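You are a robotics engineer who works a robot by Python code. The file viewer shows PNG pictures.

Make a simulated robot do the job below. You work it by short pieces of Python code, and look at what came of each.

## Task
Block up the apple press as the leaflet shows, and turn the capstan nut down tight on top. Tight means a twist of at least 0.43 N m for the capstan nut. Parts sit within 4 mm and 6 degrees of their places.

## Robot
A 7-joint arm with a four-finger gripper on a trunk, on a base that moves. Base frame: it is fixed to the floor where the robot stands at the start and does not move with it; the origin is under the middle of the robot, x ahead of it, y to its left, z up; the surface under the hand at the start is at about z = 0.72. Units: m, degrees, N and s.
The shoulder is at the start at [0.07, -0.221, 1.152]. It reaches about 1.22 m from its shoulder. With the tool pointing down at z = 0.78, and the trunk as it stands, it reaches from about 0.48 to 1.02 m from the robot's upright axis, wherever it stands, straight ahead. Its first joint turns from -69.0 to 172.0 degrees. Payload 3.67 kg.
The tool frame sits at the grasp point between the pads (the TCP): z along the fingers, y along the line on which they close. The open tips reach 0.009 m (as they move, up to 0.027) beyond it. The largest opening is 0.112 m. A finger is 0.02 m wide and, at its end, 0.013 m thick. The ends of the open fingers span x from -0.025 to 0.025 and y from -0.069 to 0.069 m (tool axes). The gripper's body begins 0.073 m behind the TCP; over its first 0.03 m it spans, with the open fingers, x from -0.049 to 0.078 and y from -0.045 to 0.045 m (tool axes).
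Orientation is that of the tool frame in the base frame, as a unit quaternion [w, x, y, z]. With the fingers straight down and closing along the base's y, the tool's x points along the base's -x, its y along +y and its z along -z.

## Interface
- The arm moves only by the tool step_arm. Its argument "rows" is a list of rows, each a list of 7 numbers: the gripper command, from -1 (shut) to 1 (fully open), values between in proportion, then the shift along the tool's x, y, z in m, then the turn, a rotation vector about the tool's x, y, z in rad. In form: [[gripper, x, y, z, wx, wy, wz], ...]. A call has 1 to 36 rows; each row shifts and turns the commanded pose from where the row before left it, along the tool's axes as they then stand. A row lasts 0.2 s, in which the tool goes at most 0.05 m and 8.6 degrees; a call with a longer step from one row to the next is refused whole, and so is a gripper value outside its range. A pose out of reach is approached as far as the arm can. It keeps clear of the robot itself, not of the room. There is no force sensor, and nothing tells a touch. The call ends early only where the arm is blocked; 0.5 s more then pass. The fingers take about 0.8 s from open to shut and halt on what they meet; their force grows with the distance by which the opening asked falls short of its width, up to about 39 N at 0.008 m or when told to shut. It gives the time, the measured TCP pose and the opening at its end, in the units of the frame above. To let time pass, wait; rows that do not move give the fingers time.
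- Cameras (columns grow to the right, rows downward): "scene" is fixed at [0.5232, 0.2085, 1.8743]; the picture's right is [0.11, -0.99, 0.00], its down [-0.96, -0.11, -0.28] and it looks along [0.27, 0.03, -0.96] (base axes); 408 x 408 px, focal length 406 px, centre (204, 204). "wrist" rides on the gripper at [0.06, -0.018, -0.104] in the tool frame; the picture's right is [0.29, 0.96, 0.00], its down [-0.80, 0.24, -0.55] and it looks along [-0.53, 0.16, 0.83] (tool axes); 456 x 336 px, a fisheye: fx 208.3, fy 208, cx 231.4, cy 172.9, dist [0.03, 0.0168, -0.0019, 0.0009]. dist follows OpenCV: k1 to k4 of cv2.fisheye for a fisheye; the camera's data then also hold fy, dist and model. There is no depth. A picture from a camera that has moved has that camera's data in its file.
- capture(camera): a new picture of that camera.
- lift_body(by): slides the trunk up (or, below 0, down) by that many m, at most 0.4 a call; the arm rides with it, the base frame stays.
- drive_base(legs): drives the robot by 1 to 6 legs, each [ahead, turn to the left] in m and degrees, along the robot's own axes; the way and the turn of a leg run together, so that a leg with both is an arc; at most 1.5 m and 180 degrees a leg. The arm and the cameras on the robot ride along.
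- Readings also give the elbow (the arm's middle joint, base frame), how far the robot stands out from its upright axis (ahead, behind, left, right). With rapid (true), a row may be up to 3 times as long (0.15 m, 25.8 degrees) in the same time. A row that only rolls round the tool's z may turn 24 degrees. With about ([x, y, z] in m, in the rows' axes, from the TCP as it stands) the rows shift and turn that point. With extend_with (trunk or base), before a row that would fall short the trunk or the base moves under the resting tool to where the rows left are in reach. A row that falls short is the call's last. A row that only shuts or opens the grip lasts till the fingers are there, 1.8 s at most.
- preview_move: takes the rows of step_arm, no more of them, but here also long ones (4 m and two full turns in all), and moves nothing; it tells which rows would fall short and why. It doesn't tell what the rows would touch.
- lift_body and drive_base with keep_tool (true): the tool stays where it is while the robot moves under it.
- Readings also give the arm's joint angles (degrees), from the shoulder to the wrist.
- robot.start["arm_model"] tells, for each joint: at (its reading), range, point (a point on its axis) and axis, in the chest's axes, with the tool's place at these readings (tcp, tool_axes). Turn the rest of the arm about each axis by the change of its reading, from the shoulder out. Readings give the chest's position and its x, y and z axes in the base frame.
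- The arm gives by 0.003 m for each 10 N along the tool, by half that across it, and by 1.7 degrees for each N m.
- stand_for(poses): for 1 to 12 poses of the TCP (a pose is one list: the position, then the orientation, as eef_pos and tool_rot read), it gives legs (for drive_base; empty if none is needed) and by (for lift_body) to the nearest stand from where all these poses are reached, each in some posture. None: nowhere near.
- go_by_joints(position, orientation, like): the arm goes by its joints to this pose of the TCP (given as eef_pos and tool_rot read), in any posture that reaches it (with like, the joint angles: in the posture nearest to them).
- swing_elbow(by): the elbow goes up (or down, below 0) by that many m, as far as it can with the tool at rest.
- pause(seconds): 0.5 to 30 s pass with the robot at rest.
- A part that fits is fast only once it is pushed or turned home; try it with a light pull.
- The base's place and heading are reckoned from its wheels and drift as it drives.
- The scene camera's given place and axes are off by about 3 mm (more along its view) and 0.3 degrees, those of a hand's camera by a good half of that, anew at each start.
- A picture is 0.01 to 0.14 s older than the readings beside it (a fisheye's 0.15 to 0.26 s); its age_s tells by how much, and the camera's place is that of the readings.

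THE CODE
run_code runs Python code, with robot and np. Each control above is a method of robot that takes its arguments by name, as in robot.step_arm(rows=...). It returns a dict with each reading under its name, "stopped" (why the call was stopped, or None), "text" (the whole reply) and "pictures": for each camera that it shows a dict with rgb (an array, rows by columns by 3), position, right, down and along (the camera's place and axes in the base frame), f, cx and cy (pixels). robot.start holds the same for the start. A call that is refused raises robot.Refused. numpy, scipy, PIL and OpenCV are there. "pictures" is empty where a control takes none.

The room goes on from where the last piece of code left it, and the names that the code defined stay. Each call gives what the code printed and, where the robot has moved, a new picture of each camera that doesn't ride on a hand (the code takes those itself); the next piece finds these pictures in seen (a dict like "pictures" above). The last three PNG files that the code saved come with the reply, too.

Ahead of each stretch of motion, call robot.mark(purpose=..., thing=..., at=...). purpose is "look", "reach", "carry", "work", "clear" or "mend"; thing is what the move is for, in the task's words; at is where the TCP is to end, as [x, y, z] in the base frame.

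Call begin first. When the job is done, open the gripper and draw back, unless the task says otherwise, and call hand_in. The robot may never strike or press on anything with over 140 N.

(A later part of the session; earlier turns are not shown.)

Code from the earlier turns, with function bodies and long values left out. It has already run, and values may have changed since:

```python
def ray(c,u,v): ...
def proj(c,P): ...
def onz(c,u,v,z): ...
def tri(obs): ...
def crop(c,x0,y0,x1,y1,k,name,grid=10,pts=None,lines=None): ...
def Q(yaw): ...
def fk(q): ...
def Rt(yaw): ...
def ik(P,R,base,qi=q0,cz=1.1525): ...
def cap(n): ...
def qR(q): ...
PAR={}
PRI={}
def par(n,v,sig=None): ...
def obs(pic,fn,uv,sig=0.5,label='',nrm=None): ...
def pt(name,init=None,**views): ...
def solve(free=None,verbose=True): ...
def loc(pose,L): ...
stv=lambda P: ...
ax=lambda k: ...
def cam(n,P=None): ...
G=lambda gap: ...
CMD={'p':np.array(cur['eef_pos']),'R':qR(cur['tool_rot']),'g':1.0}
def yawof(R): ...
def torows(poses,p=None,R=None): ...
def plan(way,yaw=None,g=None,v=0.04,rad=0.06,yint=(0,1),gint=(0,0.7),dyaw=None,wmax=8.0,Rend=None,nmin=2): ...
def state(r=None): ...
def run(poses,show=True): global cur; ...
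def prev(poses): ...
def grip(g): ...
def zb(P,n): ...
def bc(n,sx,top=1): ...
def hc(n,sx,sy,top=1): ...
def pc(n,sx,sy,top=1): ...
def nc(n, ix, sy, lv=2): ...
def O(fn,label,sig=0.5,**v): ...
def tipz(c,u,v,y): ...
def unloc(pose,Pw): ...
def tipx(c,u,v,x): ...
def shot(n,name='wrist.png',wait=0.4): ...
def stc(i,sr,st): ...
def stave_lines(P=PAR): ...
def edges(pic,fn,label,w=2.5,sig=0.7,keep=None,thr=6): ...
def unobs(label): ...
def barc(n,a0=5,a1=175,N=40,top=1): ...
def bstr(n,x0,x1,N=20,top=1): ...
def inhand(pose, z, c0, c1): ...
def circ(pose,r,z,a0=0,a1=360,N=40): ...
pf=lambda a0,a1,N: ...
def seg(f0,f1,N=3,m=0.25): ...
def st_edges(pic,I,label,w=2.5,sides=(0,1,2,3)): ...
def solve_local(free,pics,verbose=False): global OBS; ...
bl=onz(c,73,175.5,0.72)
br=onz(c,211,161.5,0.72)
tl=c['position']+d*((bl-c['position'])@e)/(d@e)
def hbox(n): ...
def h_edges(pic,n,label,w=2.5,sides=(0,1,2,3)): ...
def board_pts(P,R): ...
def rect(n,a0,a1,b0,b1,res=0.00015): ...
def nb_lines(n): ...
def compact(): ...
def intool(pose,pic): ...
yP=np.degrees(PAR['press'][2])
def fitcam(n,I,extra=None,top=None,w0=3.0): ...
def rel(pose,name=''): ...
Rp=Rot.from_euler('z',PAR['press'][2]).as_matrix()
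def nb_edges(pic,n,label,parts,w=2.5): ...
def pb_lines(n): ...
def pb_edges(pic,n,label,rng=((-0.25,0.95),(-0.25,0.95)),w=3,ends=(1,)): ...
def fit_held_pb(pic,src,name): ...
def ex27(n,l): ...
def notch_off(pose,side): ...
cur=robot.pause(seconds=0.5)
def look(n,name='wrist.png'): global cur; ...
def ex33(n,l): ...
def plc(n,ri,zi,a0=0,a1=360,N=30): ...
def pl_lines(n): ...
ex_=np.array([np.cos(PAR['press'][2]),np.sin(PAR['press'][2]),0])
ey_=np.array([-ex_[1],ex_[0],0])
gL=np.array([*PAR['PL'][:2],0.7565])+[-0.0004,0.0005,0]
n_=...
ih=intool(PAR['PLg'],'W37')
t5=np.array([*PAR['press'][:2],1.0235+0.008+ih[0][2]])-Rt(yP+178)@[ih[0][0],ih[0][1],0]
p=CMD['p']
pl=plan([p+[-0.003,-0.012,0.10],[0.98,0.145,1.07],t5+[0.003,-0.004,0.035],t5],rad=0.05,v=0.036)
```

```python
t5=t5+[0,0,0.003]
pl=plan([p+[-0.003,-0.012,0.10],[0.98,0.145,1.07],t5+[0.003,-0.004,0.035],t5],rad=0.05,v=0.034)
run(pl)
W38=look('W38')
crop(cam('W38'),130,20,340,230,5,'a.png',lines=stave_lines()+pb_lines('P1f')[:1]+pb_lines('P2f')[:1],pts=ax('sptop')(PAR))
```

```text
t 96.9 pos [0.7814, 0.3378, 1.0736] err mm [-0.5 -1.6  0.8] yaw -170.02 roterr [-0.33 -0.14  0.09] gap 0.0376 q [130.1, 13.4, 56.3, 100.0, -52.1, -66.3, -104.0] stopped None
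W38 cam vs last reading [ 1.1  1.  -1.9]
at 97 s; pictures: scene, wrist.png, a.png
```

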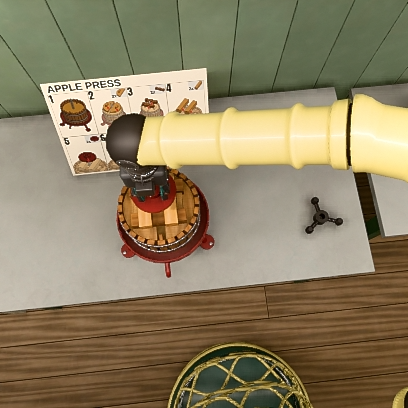

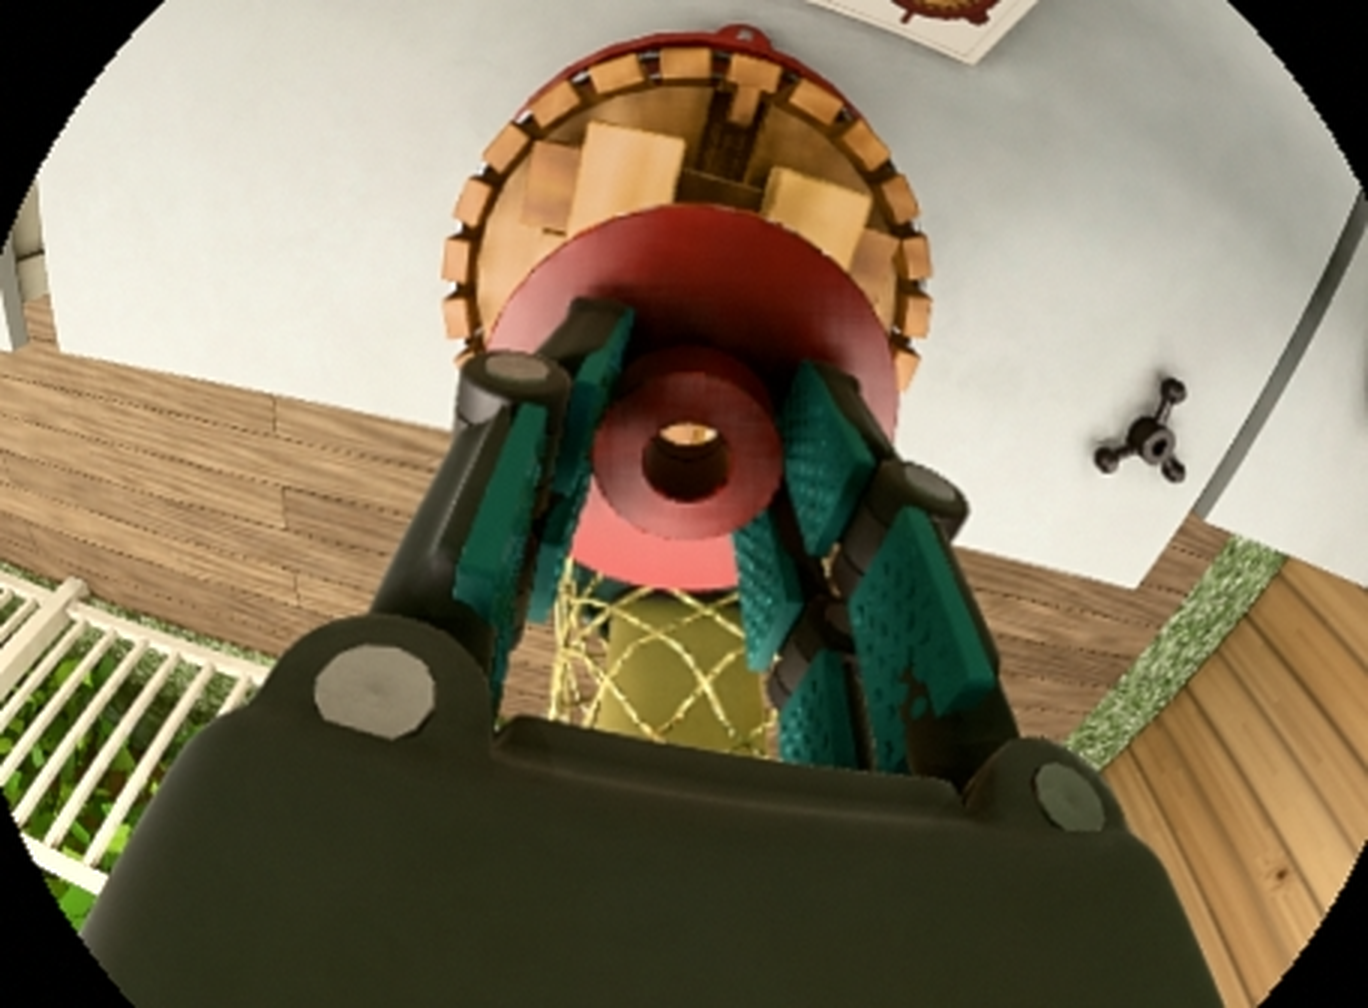

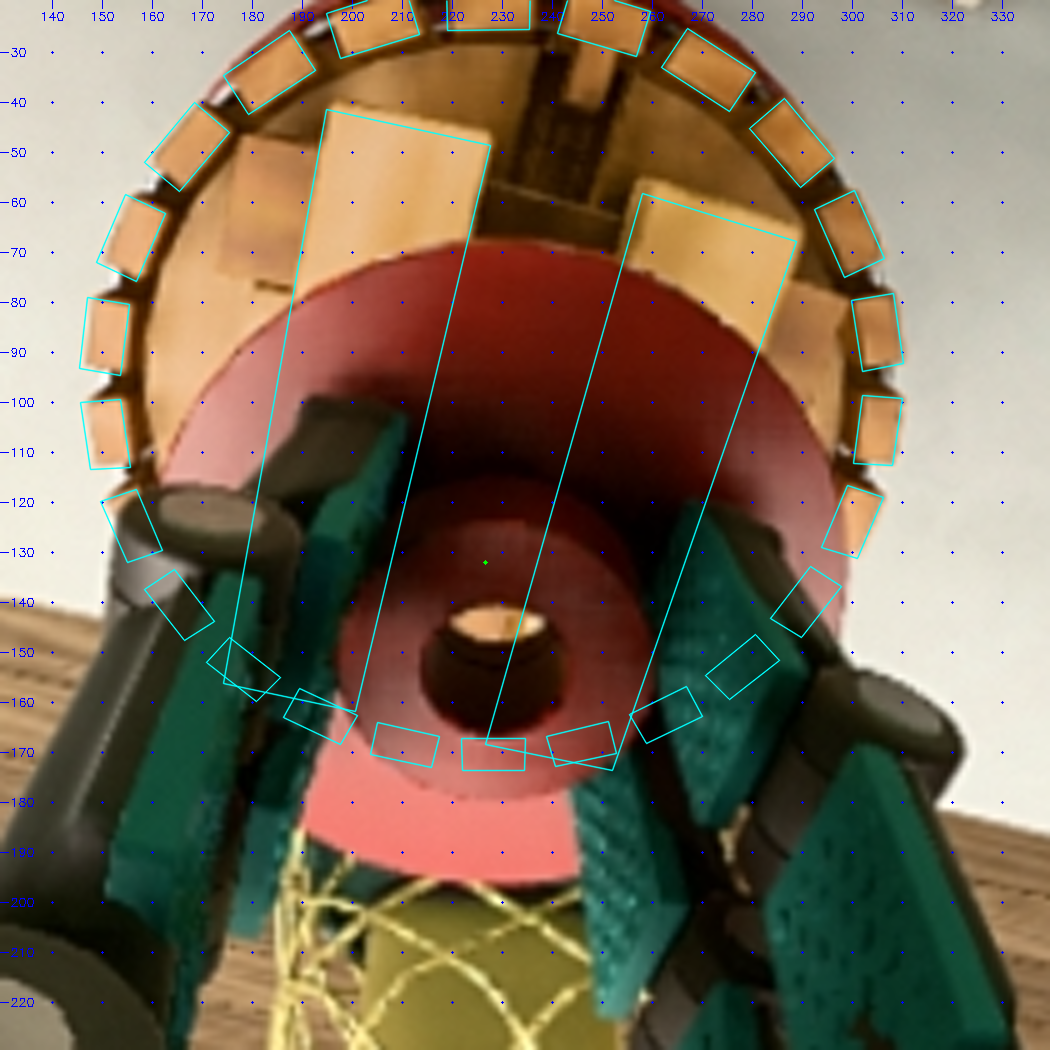

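```python
fitcam('W38',list(range(5,20)),w0=2.5)
PL38=inhand(PAR['PLg'][:3],PAR['PLg'][3],'W37','W38');q,a=rel(PL38)
p=CMD['p'];sh=Rp@[-q[0],-q[1],0]*0.8
run(plan([p+sh+[0,0,-0.004],p+sh+[0,0,1.010-q[2]]],v=0.007,rad=0.002))
if cur['eef_pos'][2]-CMD['p'][2]<0.003:
    run(plan([p+sh+[0,0,0.9752-q[2]]],v=0.012))
W39=look('W39')
fitcam('W39',list(range(5,20)),w0=2.5)
par('PL39',inhand(PAR['PLg'][:3],PAR['PLg'][3],'W37','W39'));rel(PAR['PL39'])
crop(cam('W39'),110,10,360,230,5,'a.png',lines=stave_lines()+pl_lines('PL39'),pts=ax('sptop')(PAR))
```

```text
d_W38 [-0.0003  0.0004  0.0007  0.0018  0.0009 -0.0008]
 in press frame [ 0.0005 -0.001   1.0343] turn -11.81
t 99.4 pos [0.7816, 0.3392, 1.049] err mm [ 0.3 -0.9  0.5] yaw -170.02 roterr [-0.23 -0.02  0.09] gap 0.0376 q [129.1, 12.8, 55.2, 100.6, -53.0, -64.4, -103.3] stopped None
t 100.7 pos [0.7818, 0.3383, 1.0156] err mm [ 0.5 -1.8  1.9] yaw -170.02 roterr [-0.23 -0.02  0.09] gap 0.0376 q [127.2, 12.3, 54.0, 101.4, -55.0, -62.0, -102.1] stopped None
W39 cam vs last reading [-0.9  0.4 -0.4]
d_W39 [ 0.0012 -0.0001  0.0007  0.0004  0.0011 -0.0011]
 in press frame [-0.0002 -0.0004  0.9775] turn -11.89
at 101 s; pictures: scene, wrist.png, a.png
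```

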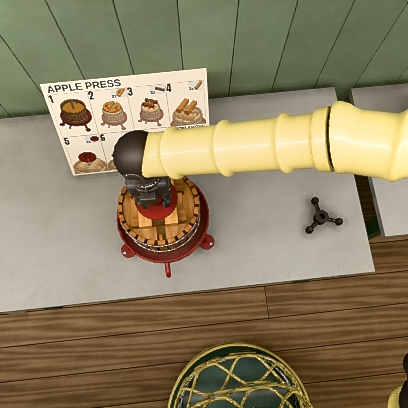

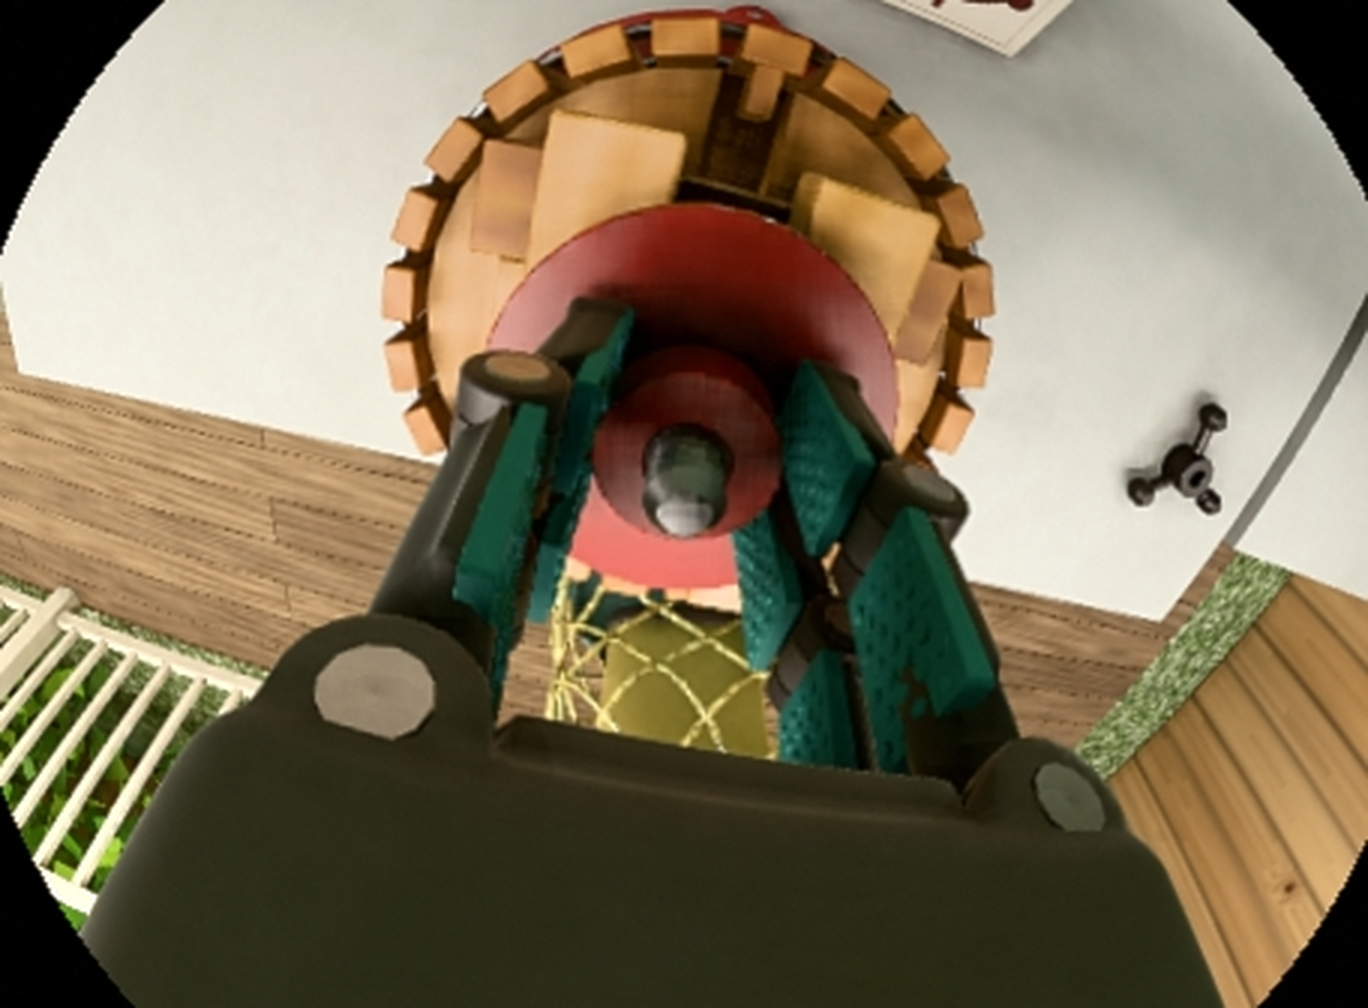

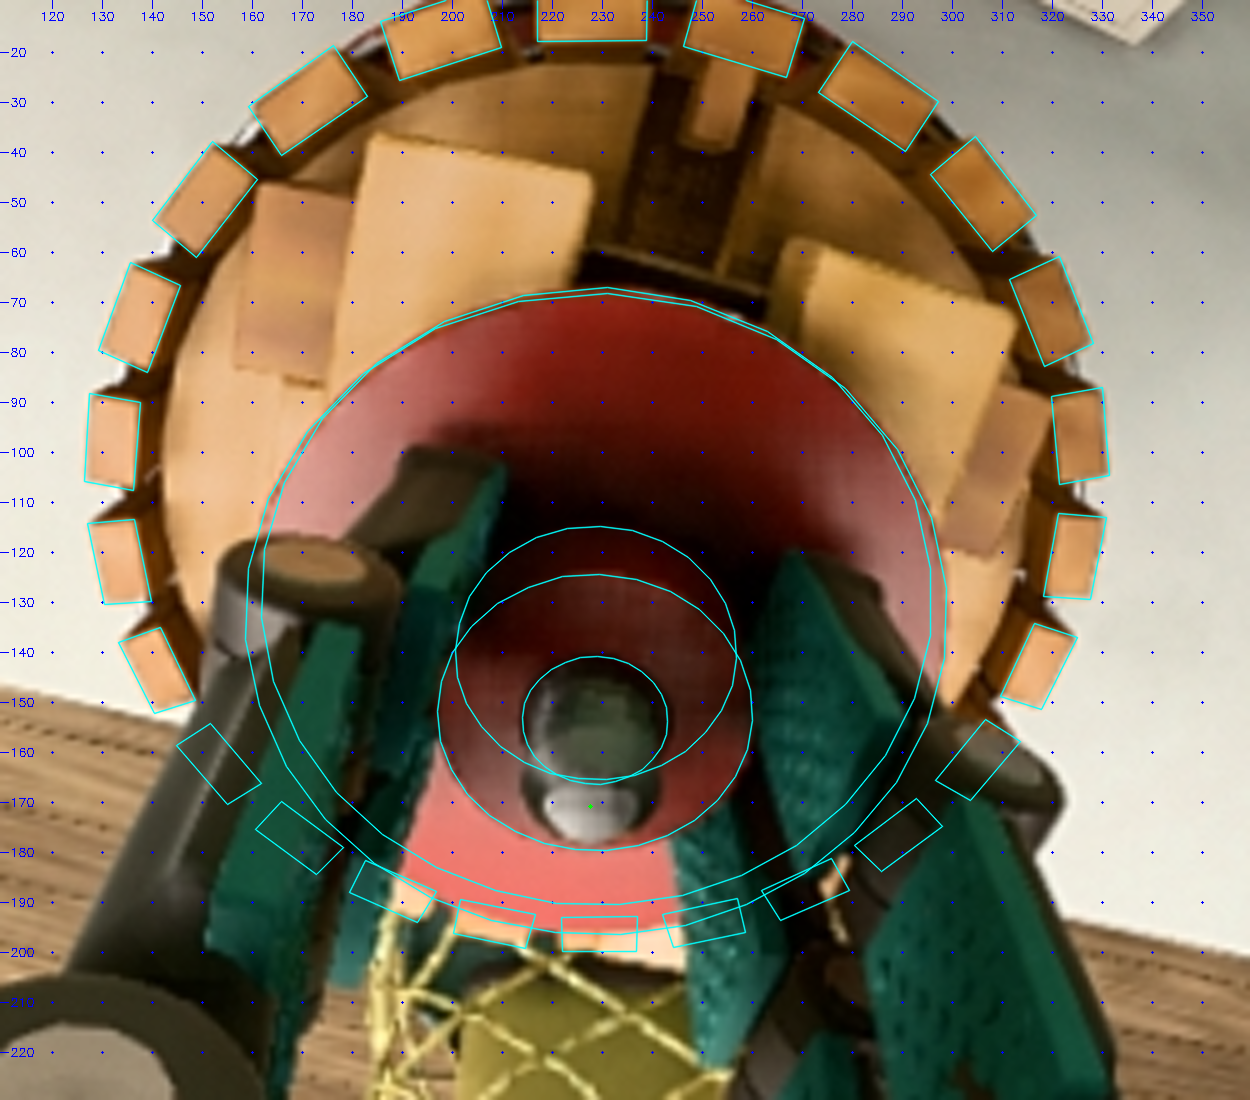

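```python
run(plan([CMD['p']+[0,0,-0.0015]],v=0.004,nmin=1))
robot.mark(purpose='clear',thing='red plate',at=[0.781,0.339,1.08])
grip(G(0.056))
W40=look('W40')
fitcam('W40',list(range(5,20)),w0=2.5)
par('PLf',PAR['PL39']);PRI['PLf']=(PAR['PLf'].copy(),np.array([.003,.003,1e-4,.003]))
for it in range(2):
    unobs('e40');edges('W40',plc('PLf',0,1,-60,70,16),'e40',w=2.5);edges('W40',plc('PLf',0,1,168,200,8),'e40',w=2.5);edges('W40',plc('PLf',2,3,0,345,20),'e40',w=2,thr=3);solve_local(['PLf'],['W40'])
rel(PAR['PLf'],'plate final')
# nut: hub radius, hub height, hole radius, knob distance, knob top z, knob top radius, arm z
par('NU',[0.8436,-0.107,np.radians(20)]);par('nutp',[0.02,0.03,0.009,0.053,0.025,0.006,0.013])
def nuc(n,ri,top=1,a0=0,a1=360,N=30): return lambda P:circ(P[n],P['nutp'][ri],zb(P,n)+top*P['nutp'][1],a0,a1,N)
def knob(n,k,zi=4): return lambda P:loc(P[n],[P['nutp'][3]*np.cos(k*2*np.pi/3),P['nutp'][3]*np.sin(k*2*np.pi/3),zb(P,n)+P['nutp'][zi]])
O(lambda P:loc(P['NU'],[0,0,P['zt'][0]+P['nutp'][1]]),'nuc',0.6,W2=(90.3,31.2),W1=(91.8,29),W0=(168.3,139.5),S2=(321.6,216),W25=(374,221),W15=(182.7,196.5))
O(knob('NU',0),'kn',0.6,W2=(88.3,81.7),W3=(39.8,96.5));O(knob('NU',1),'kn',0.6,W2=(134.3,5.5),W20=(160,6));O(knob('NU',2),'kn',0.6,W2=(56.5,8.5),W20=(273,8),W15=(216,214.5))
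solve_local(['NU','nutp'],['W0','W1','W2','W3','S2','W25','W15','W20'],True)
def nu_lines(n): return [nuc(n,0)(PAR),nuc(n,0,0)(PAR),nuc(n,2)(PAR)]+[circ([*knob(n,k)(PAR)[0][:2],0],PAR['nutp'][5],zb(PAR,n)+PAR['nutp'][4]) for k in range(3)]+[np.vstack([loc(PAR[n],[0,0,zb(PAR,n)+PAR['nutp'][6]]),knob(n,k,6)(PAR)]) for k in range(3)]
crop(cam('W2'),45,0,160,100,10,'a.png',lines=nu_lines('NU'))
crop(cam('W26'),350,200,435,275,12,'b.png',lines=nu_lines('NU'))
crop(cam('W3'),10,0,125,115,9,'c.png',lines=nu_lines('NU'))
```

```text
t 101.6 pos [0.781, 0.3403, 1.0155] err mm [-0.3  0.2  3.3] yaw -170.02 roterr [-0.34 -0.03  0.09] gap 0.0376 q [127.2, 12.2, 54.0, 101.3, -55.0, -62.0, -102.2] stopped None
t 102.2 pos [0.7808, 0.3393, 1.0129] err mm [-0.5 -0.8  0.7] yaw -169.90 roterr [-0.34 -0.03  0.21] gap 0.0561 q [127.1, 12.2, 53.9, 101.5, -55.1, -61.8, -102.1] stopped None
W40 cam vs last reading [-0.2 -0.6 -0.5]
d_W40 [ 0.0002  0.0009  0.0009  0.0011  0.0018 -0.0009]
plate final in press frame [-0.0001  0.0001  0.9779] turn -11.89
code8:44: RuntimeWarning: invalid value encountered in sqrt
  sd=np.sqrt(np.diag(np.linalg.pinv(o.jac.T@o.jac)));SD=unp(sd)
NU [ 0.8441 -0.1075  0.3829] +- [0.0003 0.0003 0.0062]
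nutp [63.299   0.0288 24.3814  0.0517  0.0289  0.006   0.013 ] +- [   nan 0.0007 0.     0.0003 0.0006 0.     0.    ]
[('W25', 'e25', 0.75), ('W25', 'e25', 0.76), ('W20', 'kn', 2.05), ('W2', 'kn', 1.17), ('W15', 'kn', 1.63)]
at 103 s; pictures: scene, a.png, b.png, c.png
```

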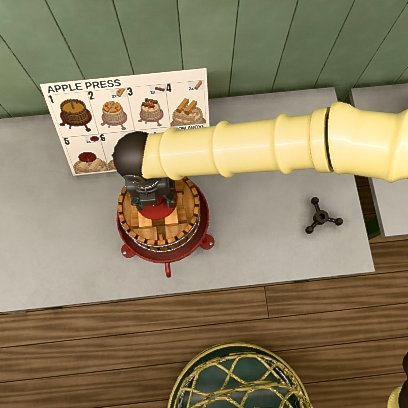

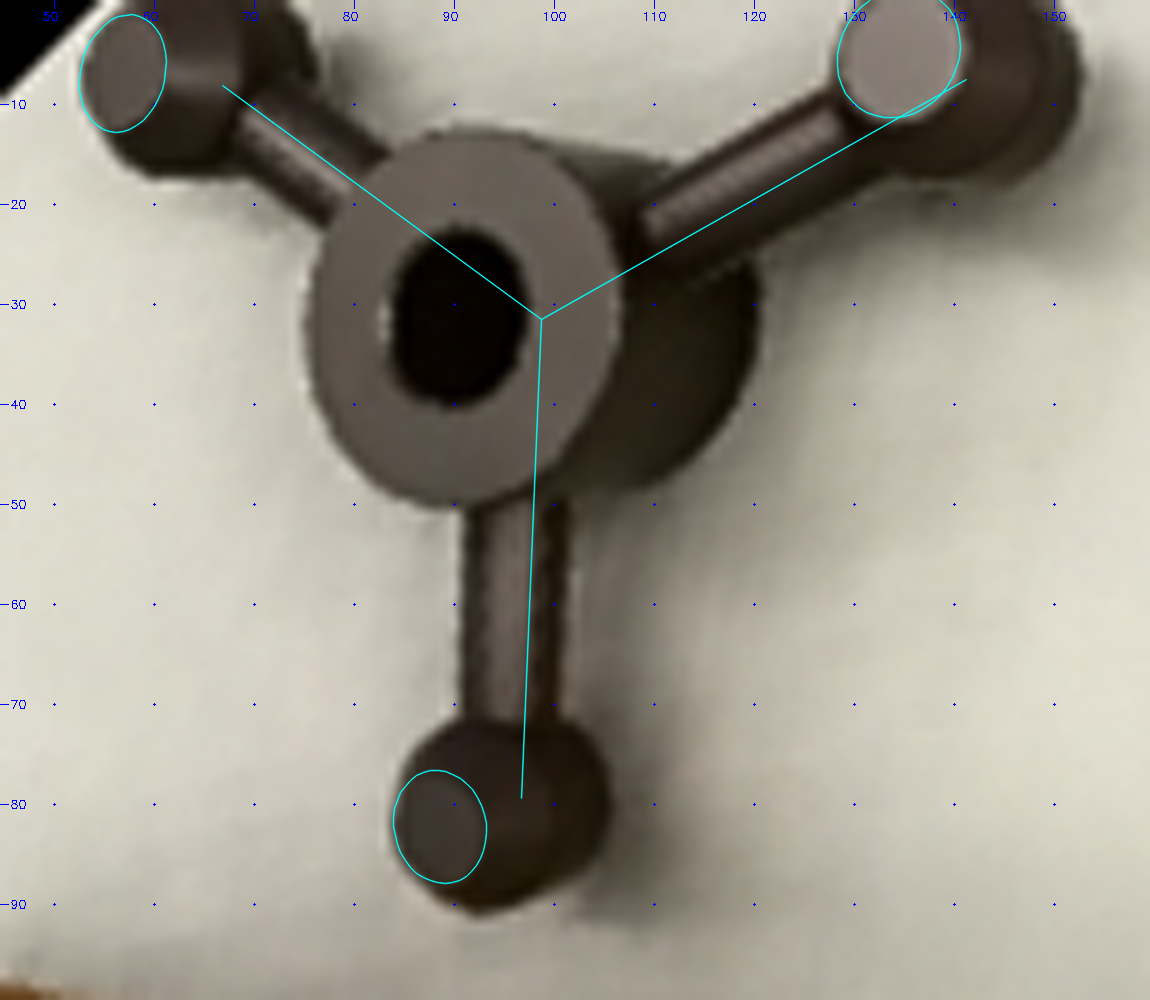

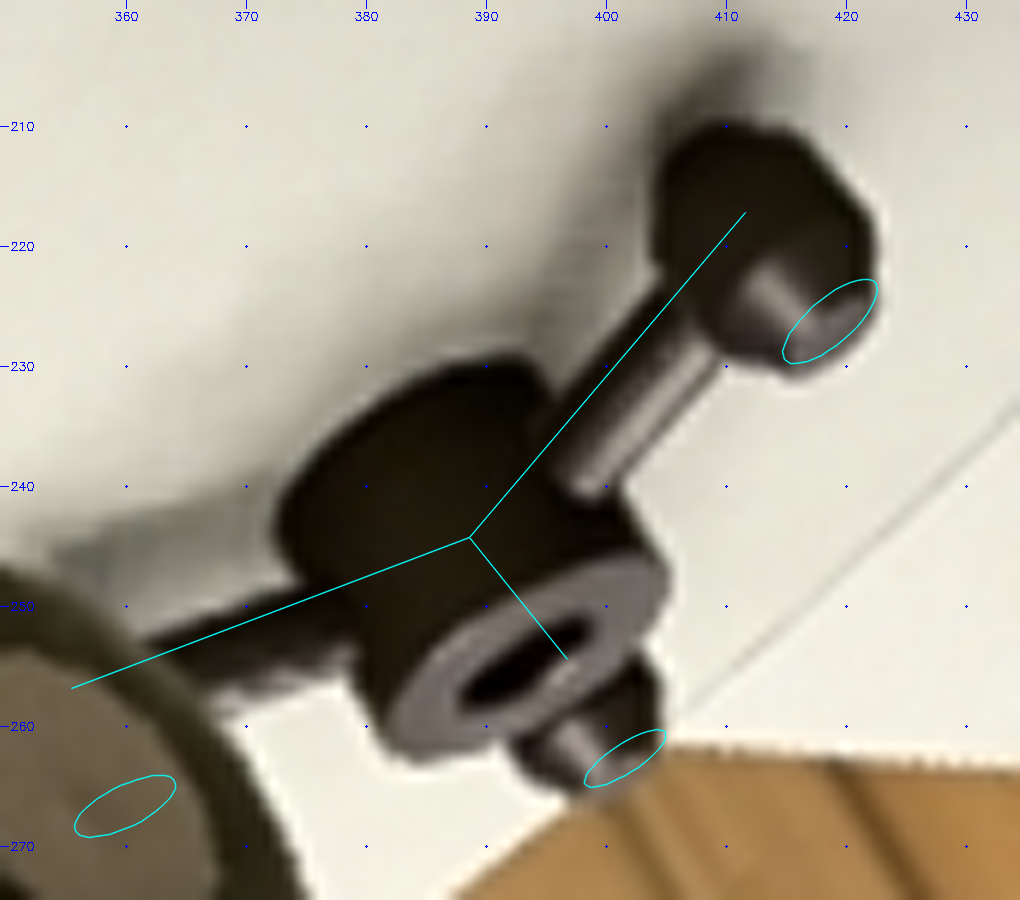

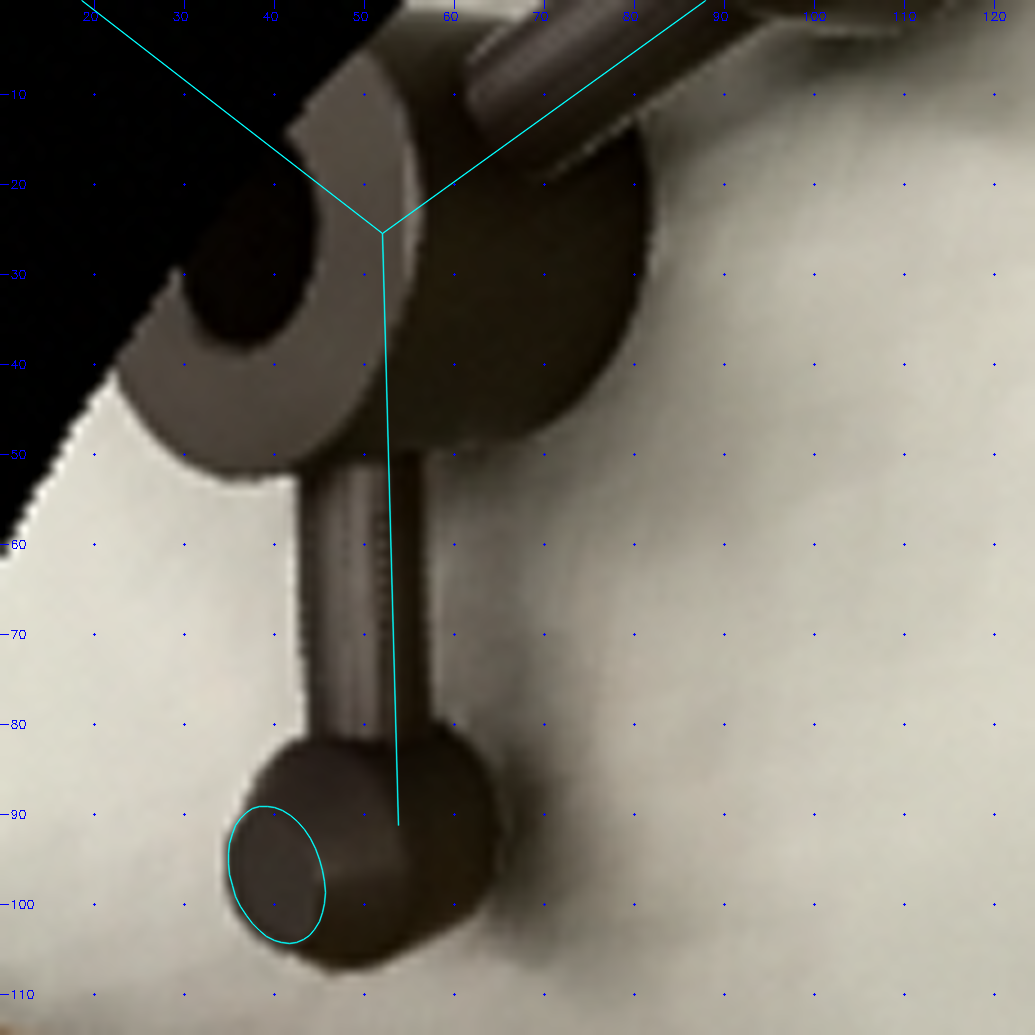

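```python
PAR['nutp'][[0,2,6]]=[0.02,0.009,0.0165];unobs('kn');unobs('nuc')
gN=np.array([*PAR['NU'][:2],0.815]);yN=np.degrees(PAR['NU'][2])+150
robot.mark(purpose='reach',thing='capstan nut',at=[float(gN[0]),float(gN[1]),0.768])
p=CMD['p']
pl=plan([p+[0,0,0.07],[0.81,0.13,1.05],gN+[-0.003,0.02,0.10],gN],yaw=yN,rad=0.035,g=G(0.052),gint=(0.2,0.7),yint=(0.15,0.9))
for P,R,g in pl[:6]: print(unloc(PAR['press'],P)[0])
prev(pl)
```

```text
[0.0002 0.001  1.0276]
[ 0.0001 -0.0001  1.0584]
[-0.002  -0.0289  1.0774]
[-0.0047 -0.0669  1.0719]
[-0.0075 -0.1049  1.0661]
[-0.0102 -0.1429  1.0603]
18 rows; every row is in reach
at 103 s; pictures: scene
```

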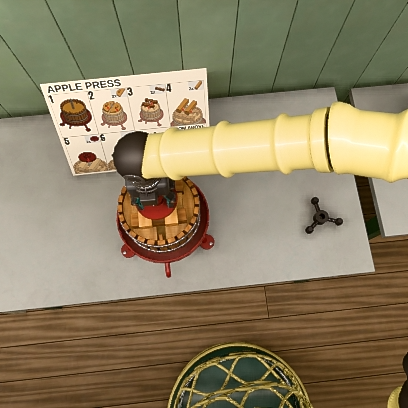

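```python
run(pl)
W41=look('W41')
PRI['nutp']=(PAR['nutp'].copy(),np.array([.002,.0003,.002,.001,.0005,.002,1e-5]))
for it in range(3):
    unobs('e41');n_=[edges('W41',nuc('NU',0,1,0,345,24),'e41',w=3-it*.6,thr=3),edges('W41',nuc('NU',2,1,0,345,20),'e41',w=3-it*.6,thr=3)];solve_local(['NU','nutp'] if it else ['NU'],['W41'])
    if it==0: PRI['NU']=(PAR['NU'].copy(),np.array([1,1,.01]));PAR['NU'][2]=PRI['NU'][0][2]=0.383
print(n_,PAR['NU'],PAR['nutp'])
crop(cam('W41'),160,50,300,190,7,'a.png',lines=nu_lines('NU'))
```

```text
t 106.9 pos [0.8442, -0.1088, 0.8159] err mm [ 0.1 -1.3  0.9] yaw 171.98 roterr [-0.12 -0.11  0.04] gap 0.0526 q [130.6, 54.2, 23.2, 121.9, -85.5, -52.1, -99.8] stopped None
W41 cam vs last reading [-1.   0.7  0.9]
[23, 20] [ 0.8406 -0.1067  0.3829] [0.0188 0.0288 0.009  0.0517 0.0289 0.006  0.0165]
at 107 s; pictures: scene, wrist.png, a.png
```

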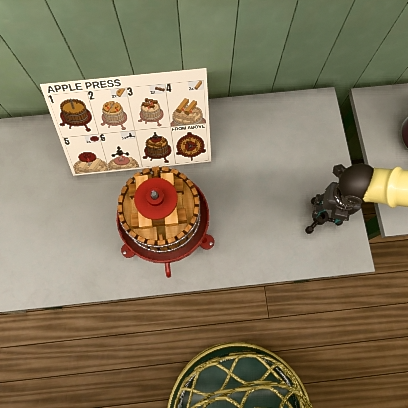

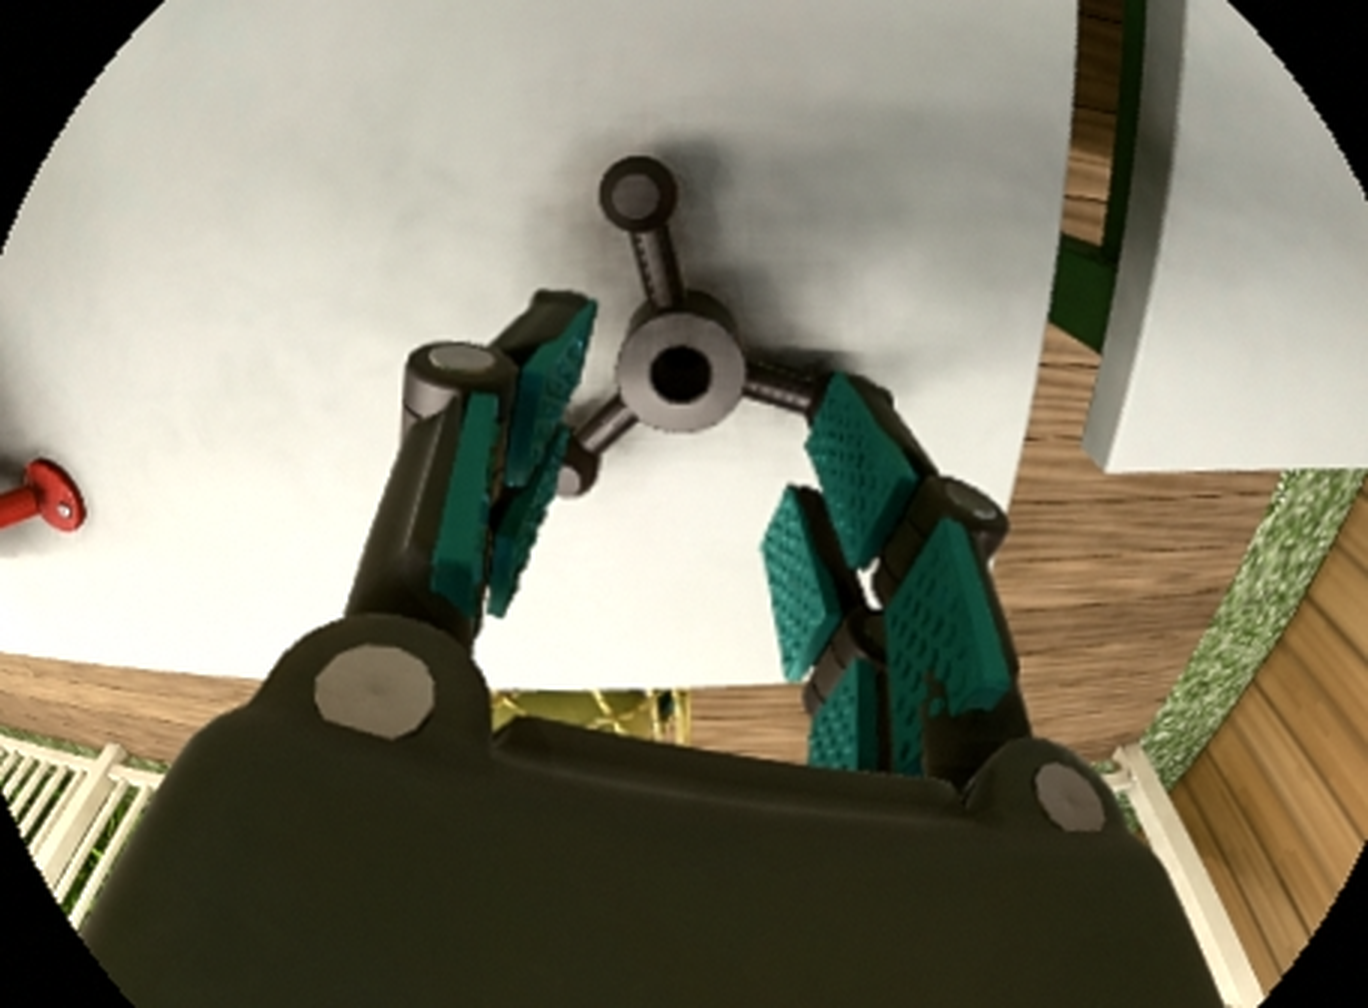

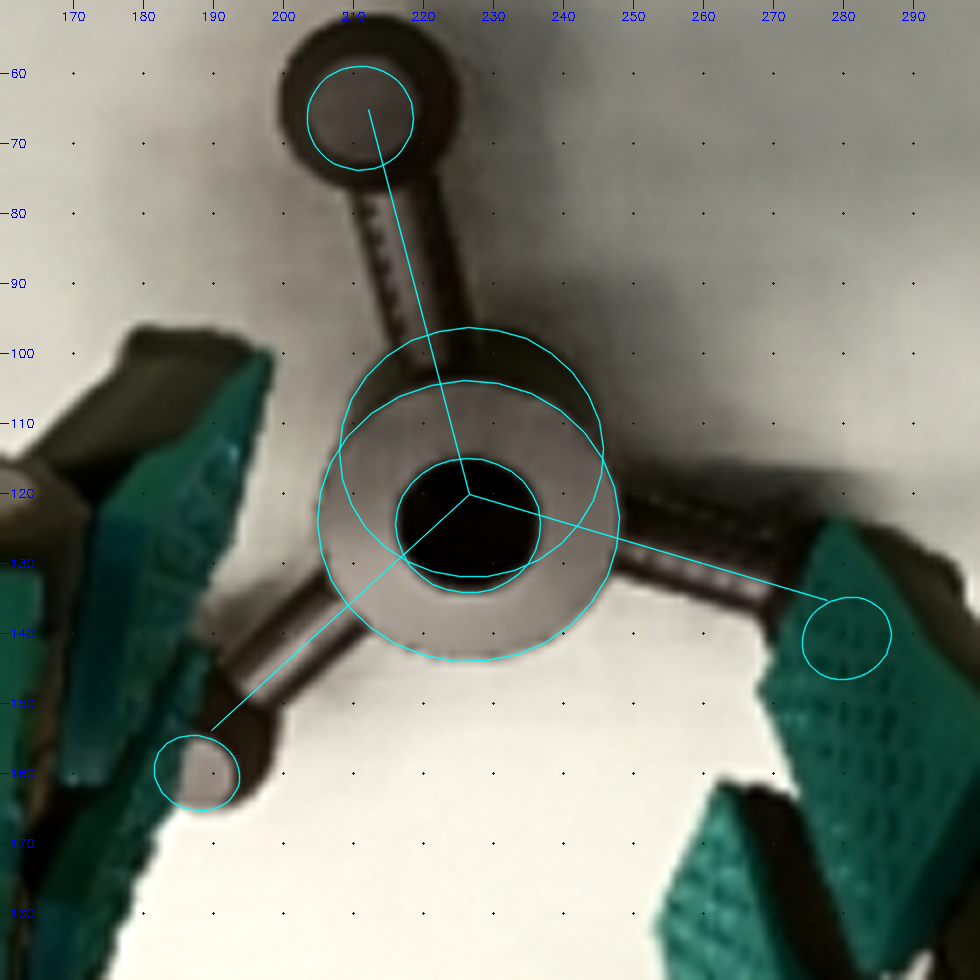

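```python
gN=np.array([*PAR['NU'][:2],0.7668])+[0.0003,0.0007,0]
run(plan([gN+[0,0,0.025],gN],v=0.018,g=G(0.048),dyaw=-0.6))
grip(-1)
W42=look('W42')
par('NUg',[*PAR['NU'],PAR['zt'][0]]);PRI['NUg']=(PAR['NUg'].copy(),np.array([.005,.005,.05,.0007]))
def knc(n,k,N=16): return lambda P:circ([*knob(n,k)(P)[0][:2],0],P['nutp'][5],zb(P,n)+P['nutp'][4],0,340,N)
def fit_nut(pic,n,ks=(0,),w=3):
    for it in range(3):
        unobs('e'+pic);n_=[edges(pic,nuc(n,0,1,0,345,24),'e'+pic,w=w-it*.6,thr=3),edges(pic,nuc(n,2,1,0,345,20),'e'+pic,w=w-it*.6,thr=3)]+[edges(pic,knc(n,k),'e'+pic,w=w-it*.6,thr=2) for k in ks];solve_local([n],[pic])
    return n_
print(fit_nut('W42','NUg'));ih=intool(PAR['NUg'],'W42');print(PAR['NUg'],ih)
crop(cam('W42'),140,40,320,220,6,'a.png',lines=nu_lines('NUg'))
```

```text
t 108.4 pos [0.8411, -0.108, 0.7683] err mm [ 0.2 -2.   1.5] yaw 171.62 roterr [-0.11  0.01  0.29] gap 0.0485 q [125.0, 52.6, 23.0, 120.6, -89.6, -47.8, -96.4] stopped None
t 109.2 pos [0.8414, -0.1078, 0.7683] err mm [ 0.5 -1.8  1.5] yaw 171.62 roterr [-0.11  0.01  0.29] gap 0.0355 q [125.0, 52.5, 23.0, 120.5, -89.4, -47.8, -96.6] stopped None
W42 cam vs last reading [0.6 0.  0.7]
[23, 20, 11]
[ 0.8417 -0.108   0.4292  0.7216] (array([-0.0001,  0.0002,  0.0475]), np.float64(-147.031048169867))
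at 110 s; pictures: scene, wrist.png, a.png
```

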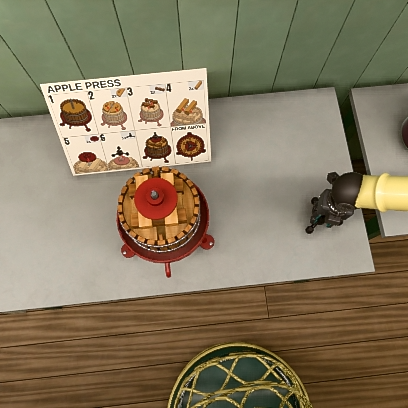

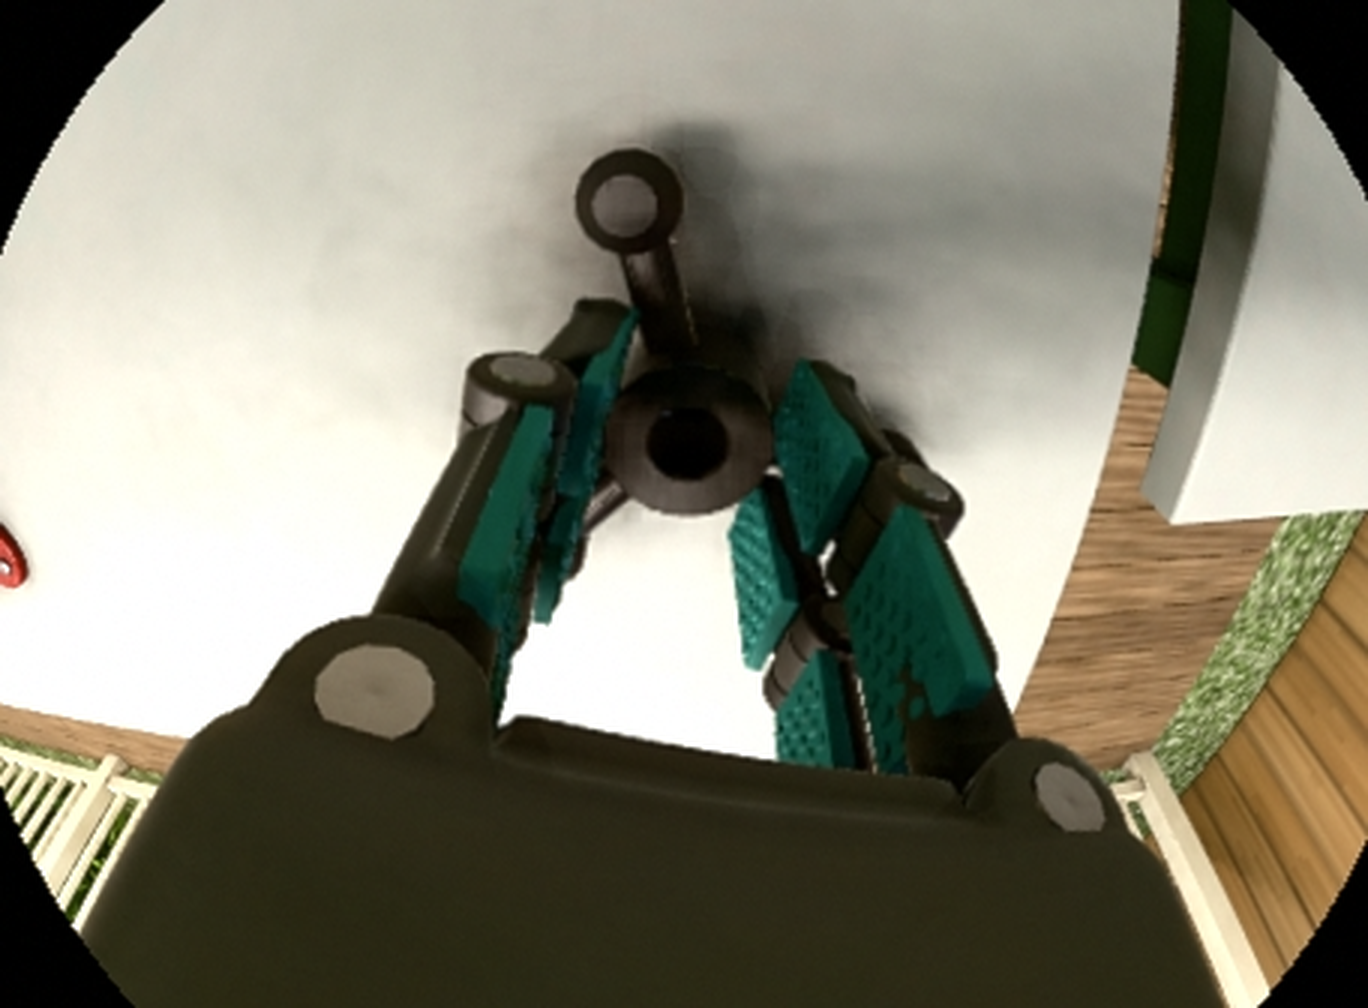

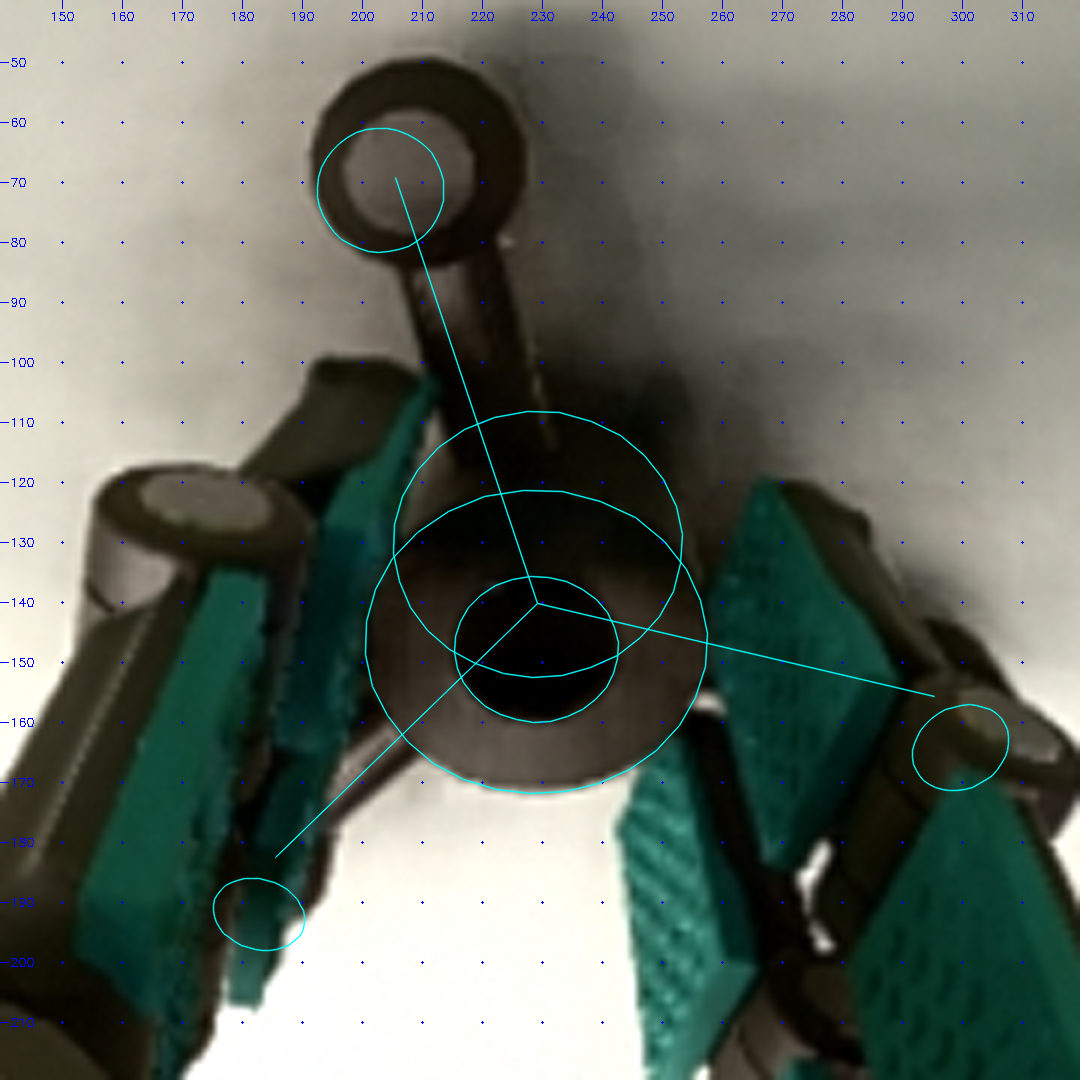

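```python
c=cam('W42');kp=onz(c,207.7,68,PAR['NUg'][3]+PAR['nutp'][4]);PAR['NUg'][2]=np.arctan2(kp[1]-PAR['NUg'][1],kp[0]-PAR['NUg'][0]);print(np.hypot(*(kp[:2]-PAR['NUg'][:2])),intool(PAR['NUg'],'W42'))
t6=np.array([*PAR['press'][:2],1.0235+0.009+0.0475])+[0,0.0008,0]
robot.mark(purpose='carry',thing='capstan nut',at=[float(t6[0]),float(t6[1]),1.062])
p=CMD['p']
pl=plan([p+[0,0.005,0.10],[0.81,0.12,1.10],t6+[0,-0.004,0.035],t6],dyaw=238-yawof(CMD['R']),rad=0.05,v=0.036,yint=(0.1,0.85))
for P,R,g in pl[-7:]: print(unloc(PAR['press'],P)[0],round(yawof(R)))
prev(pl)
rows=torows(pl)+[[-1,0,0,0,0,0,np.radians(100)]]*3
print(robot.preview_move(rows=rows)['text'])
```

```text
0.052773684495630094 (array([-0.0001,  0.0002,  0.0475]), np.float64(-150.49569370159696))
[-0.0126 -0.1607  1.1041] -133
[-0.0099 -0.125   1.1066] -128
[-0.0072 -0.0893  1.1091] -123
[-0.0045 -0.0535  1.1115] -122
[-0.0017 -0.0182  1.1078] -122
[-0.0002 -0.0016  1.0917] -122
[0.0002 0.0008 1.08  ] -122
20 rows; every row is in reach
every row is in reach
at 110 s; pictures: scene
```

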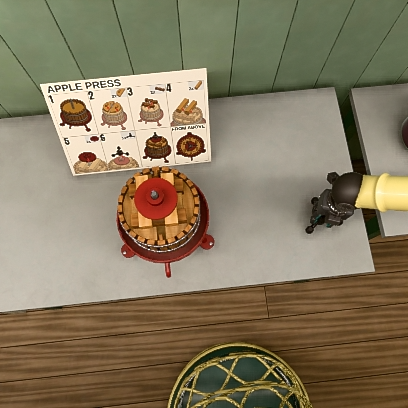

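```python
run(pl)
W43=look('W43')
crop(cam('W43'),130,0,340,210,5,'a.png',lines=stave_lines()+pl_lines('PLf')[:1],pts=ax('sptop')(PAR))
```

```text
t 114.1 pos [0.7809, 0.3398, 1.0811] err mm [-0.5 -0.1  1.1] yaw -122.10 roterr [-0.09 -0.31 -0.1 ] gap 0.0355 q [128.1, 15.0, 59.9, 99.7, -54.8, -69.3, -150.3] stopped None
W43 cam vs last reading [-0.4 -0.7  0.7]
at 115 s; pictures: scene, wrist.png, a.png
```

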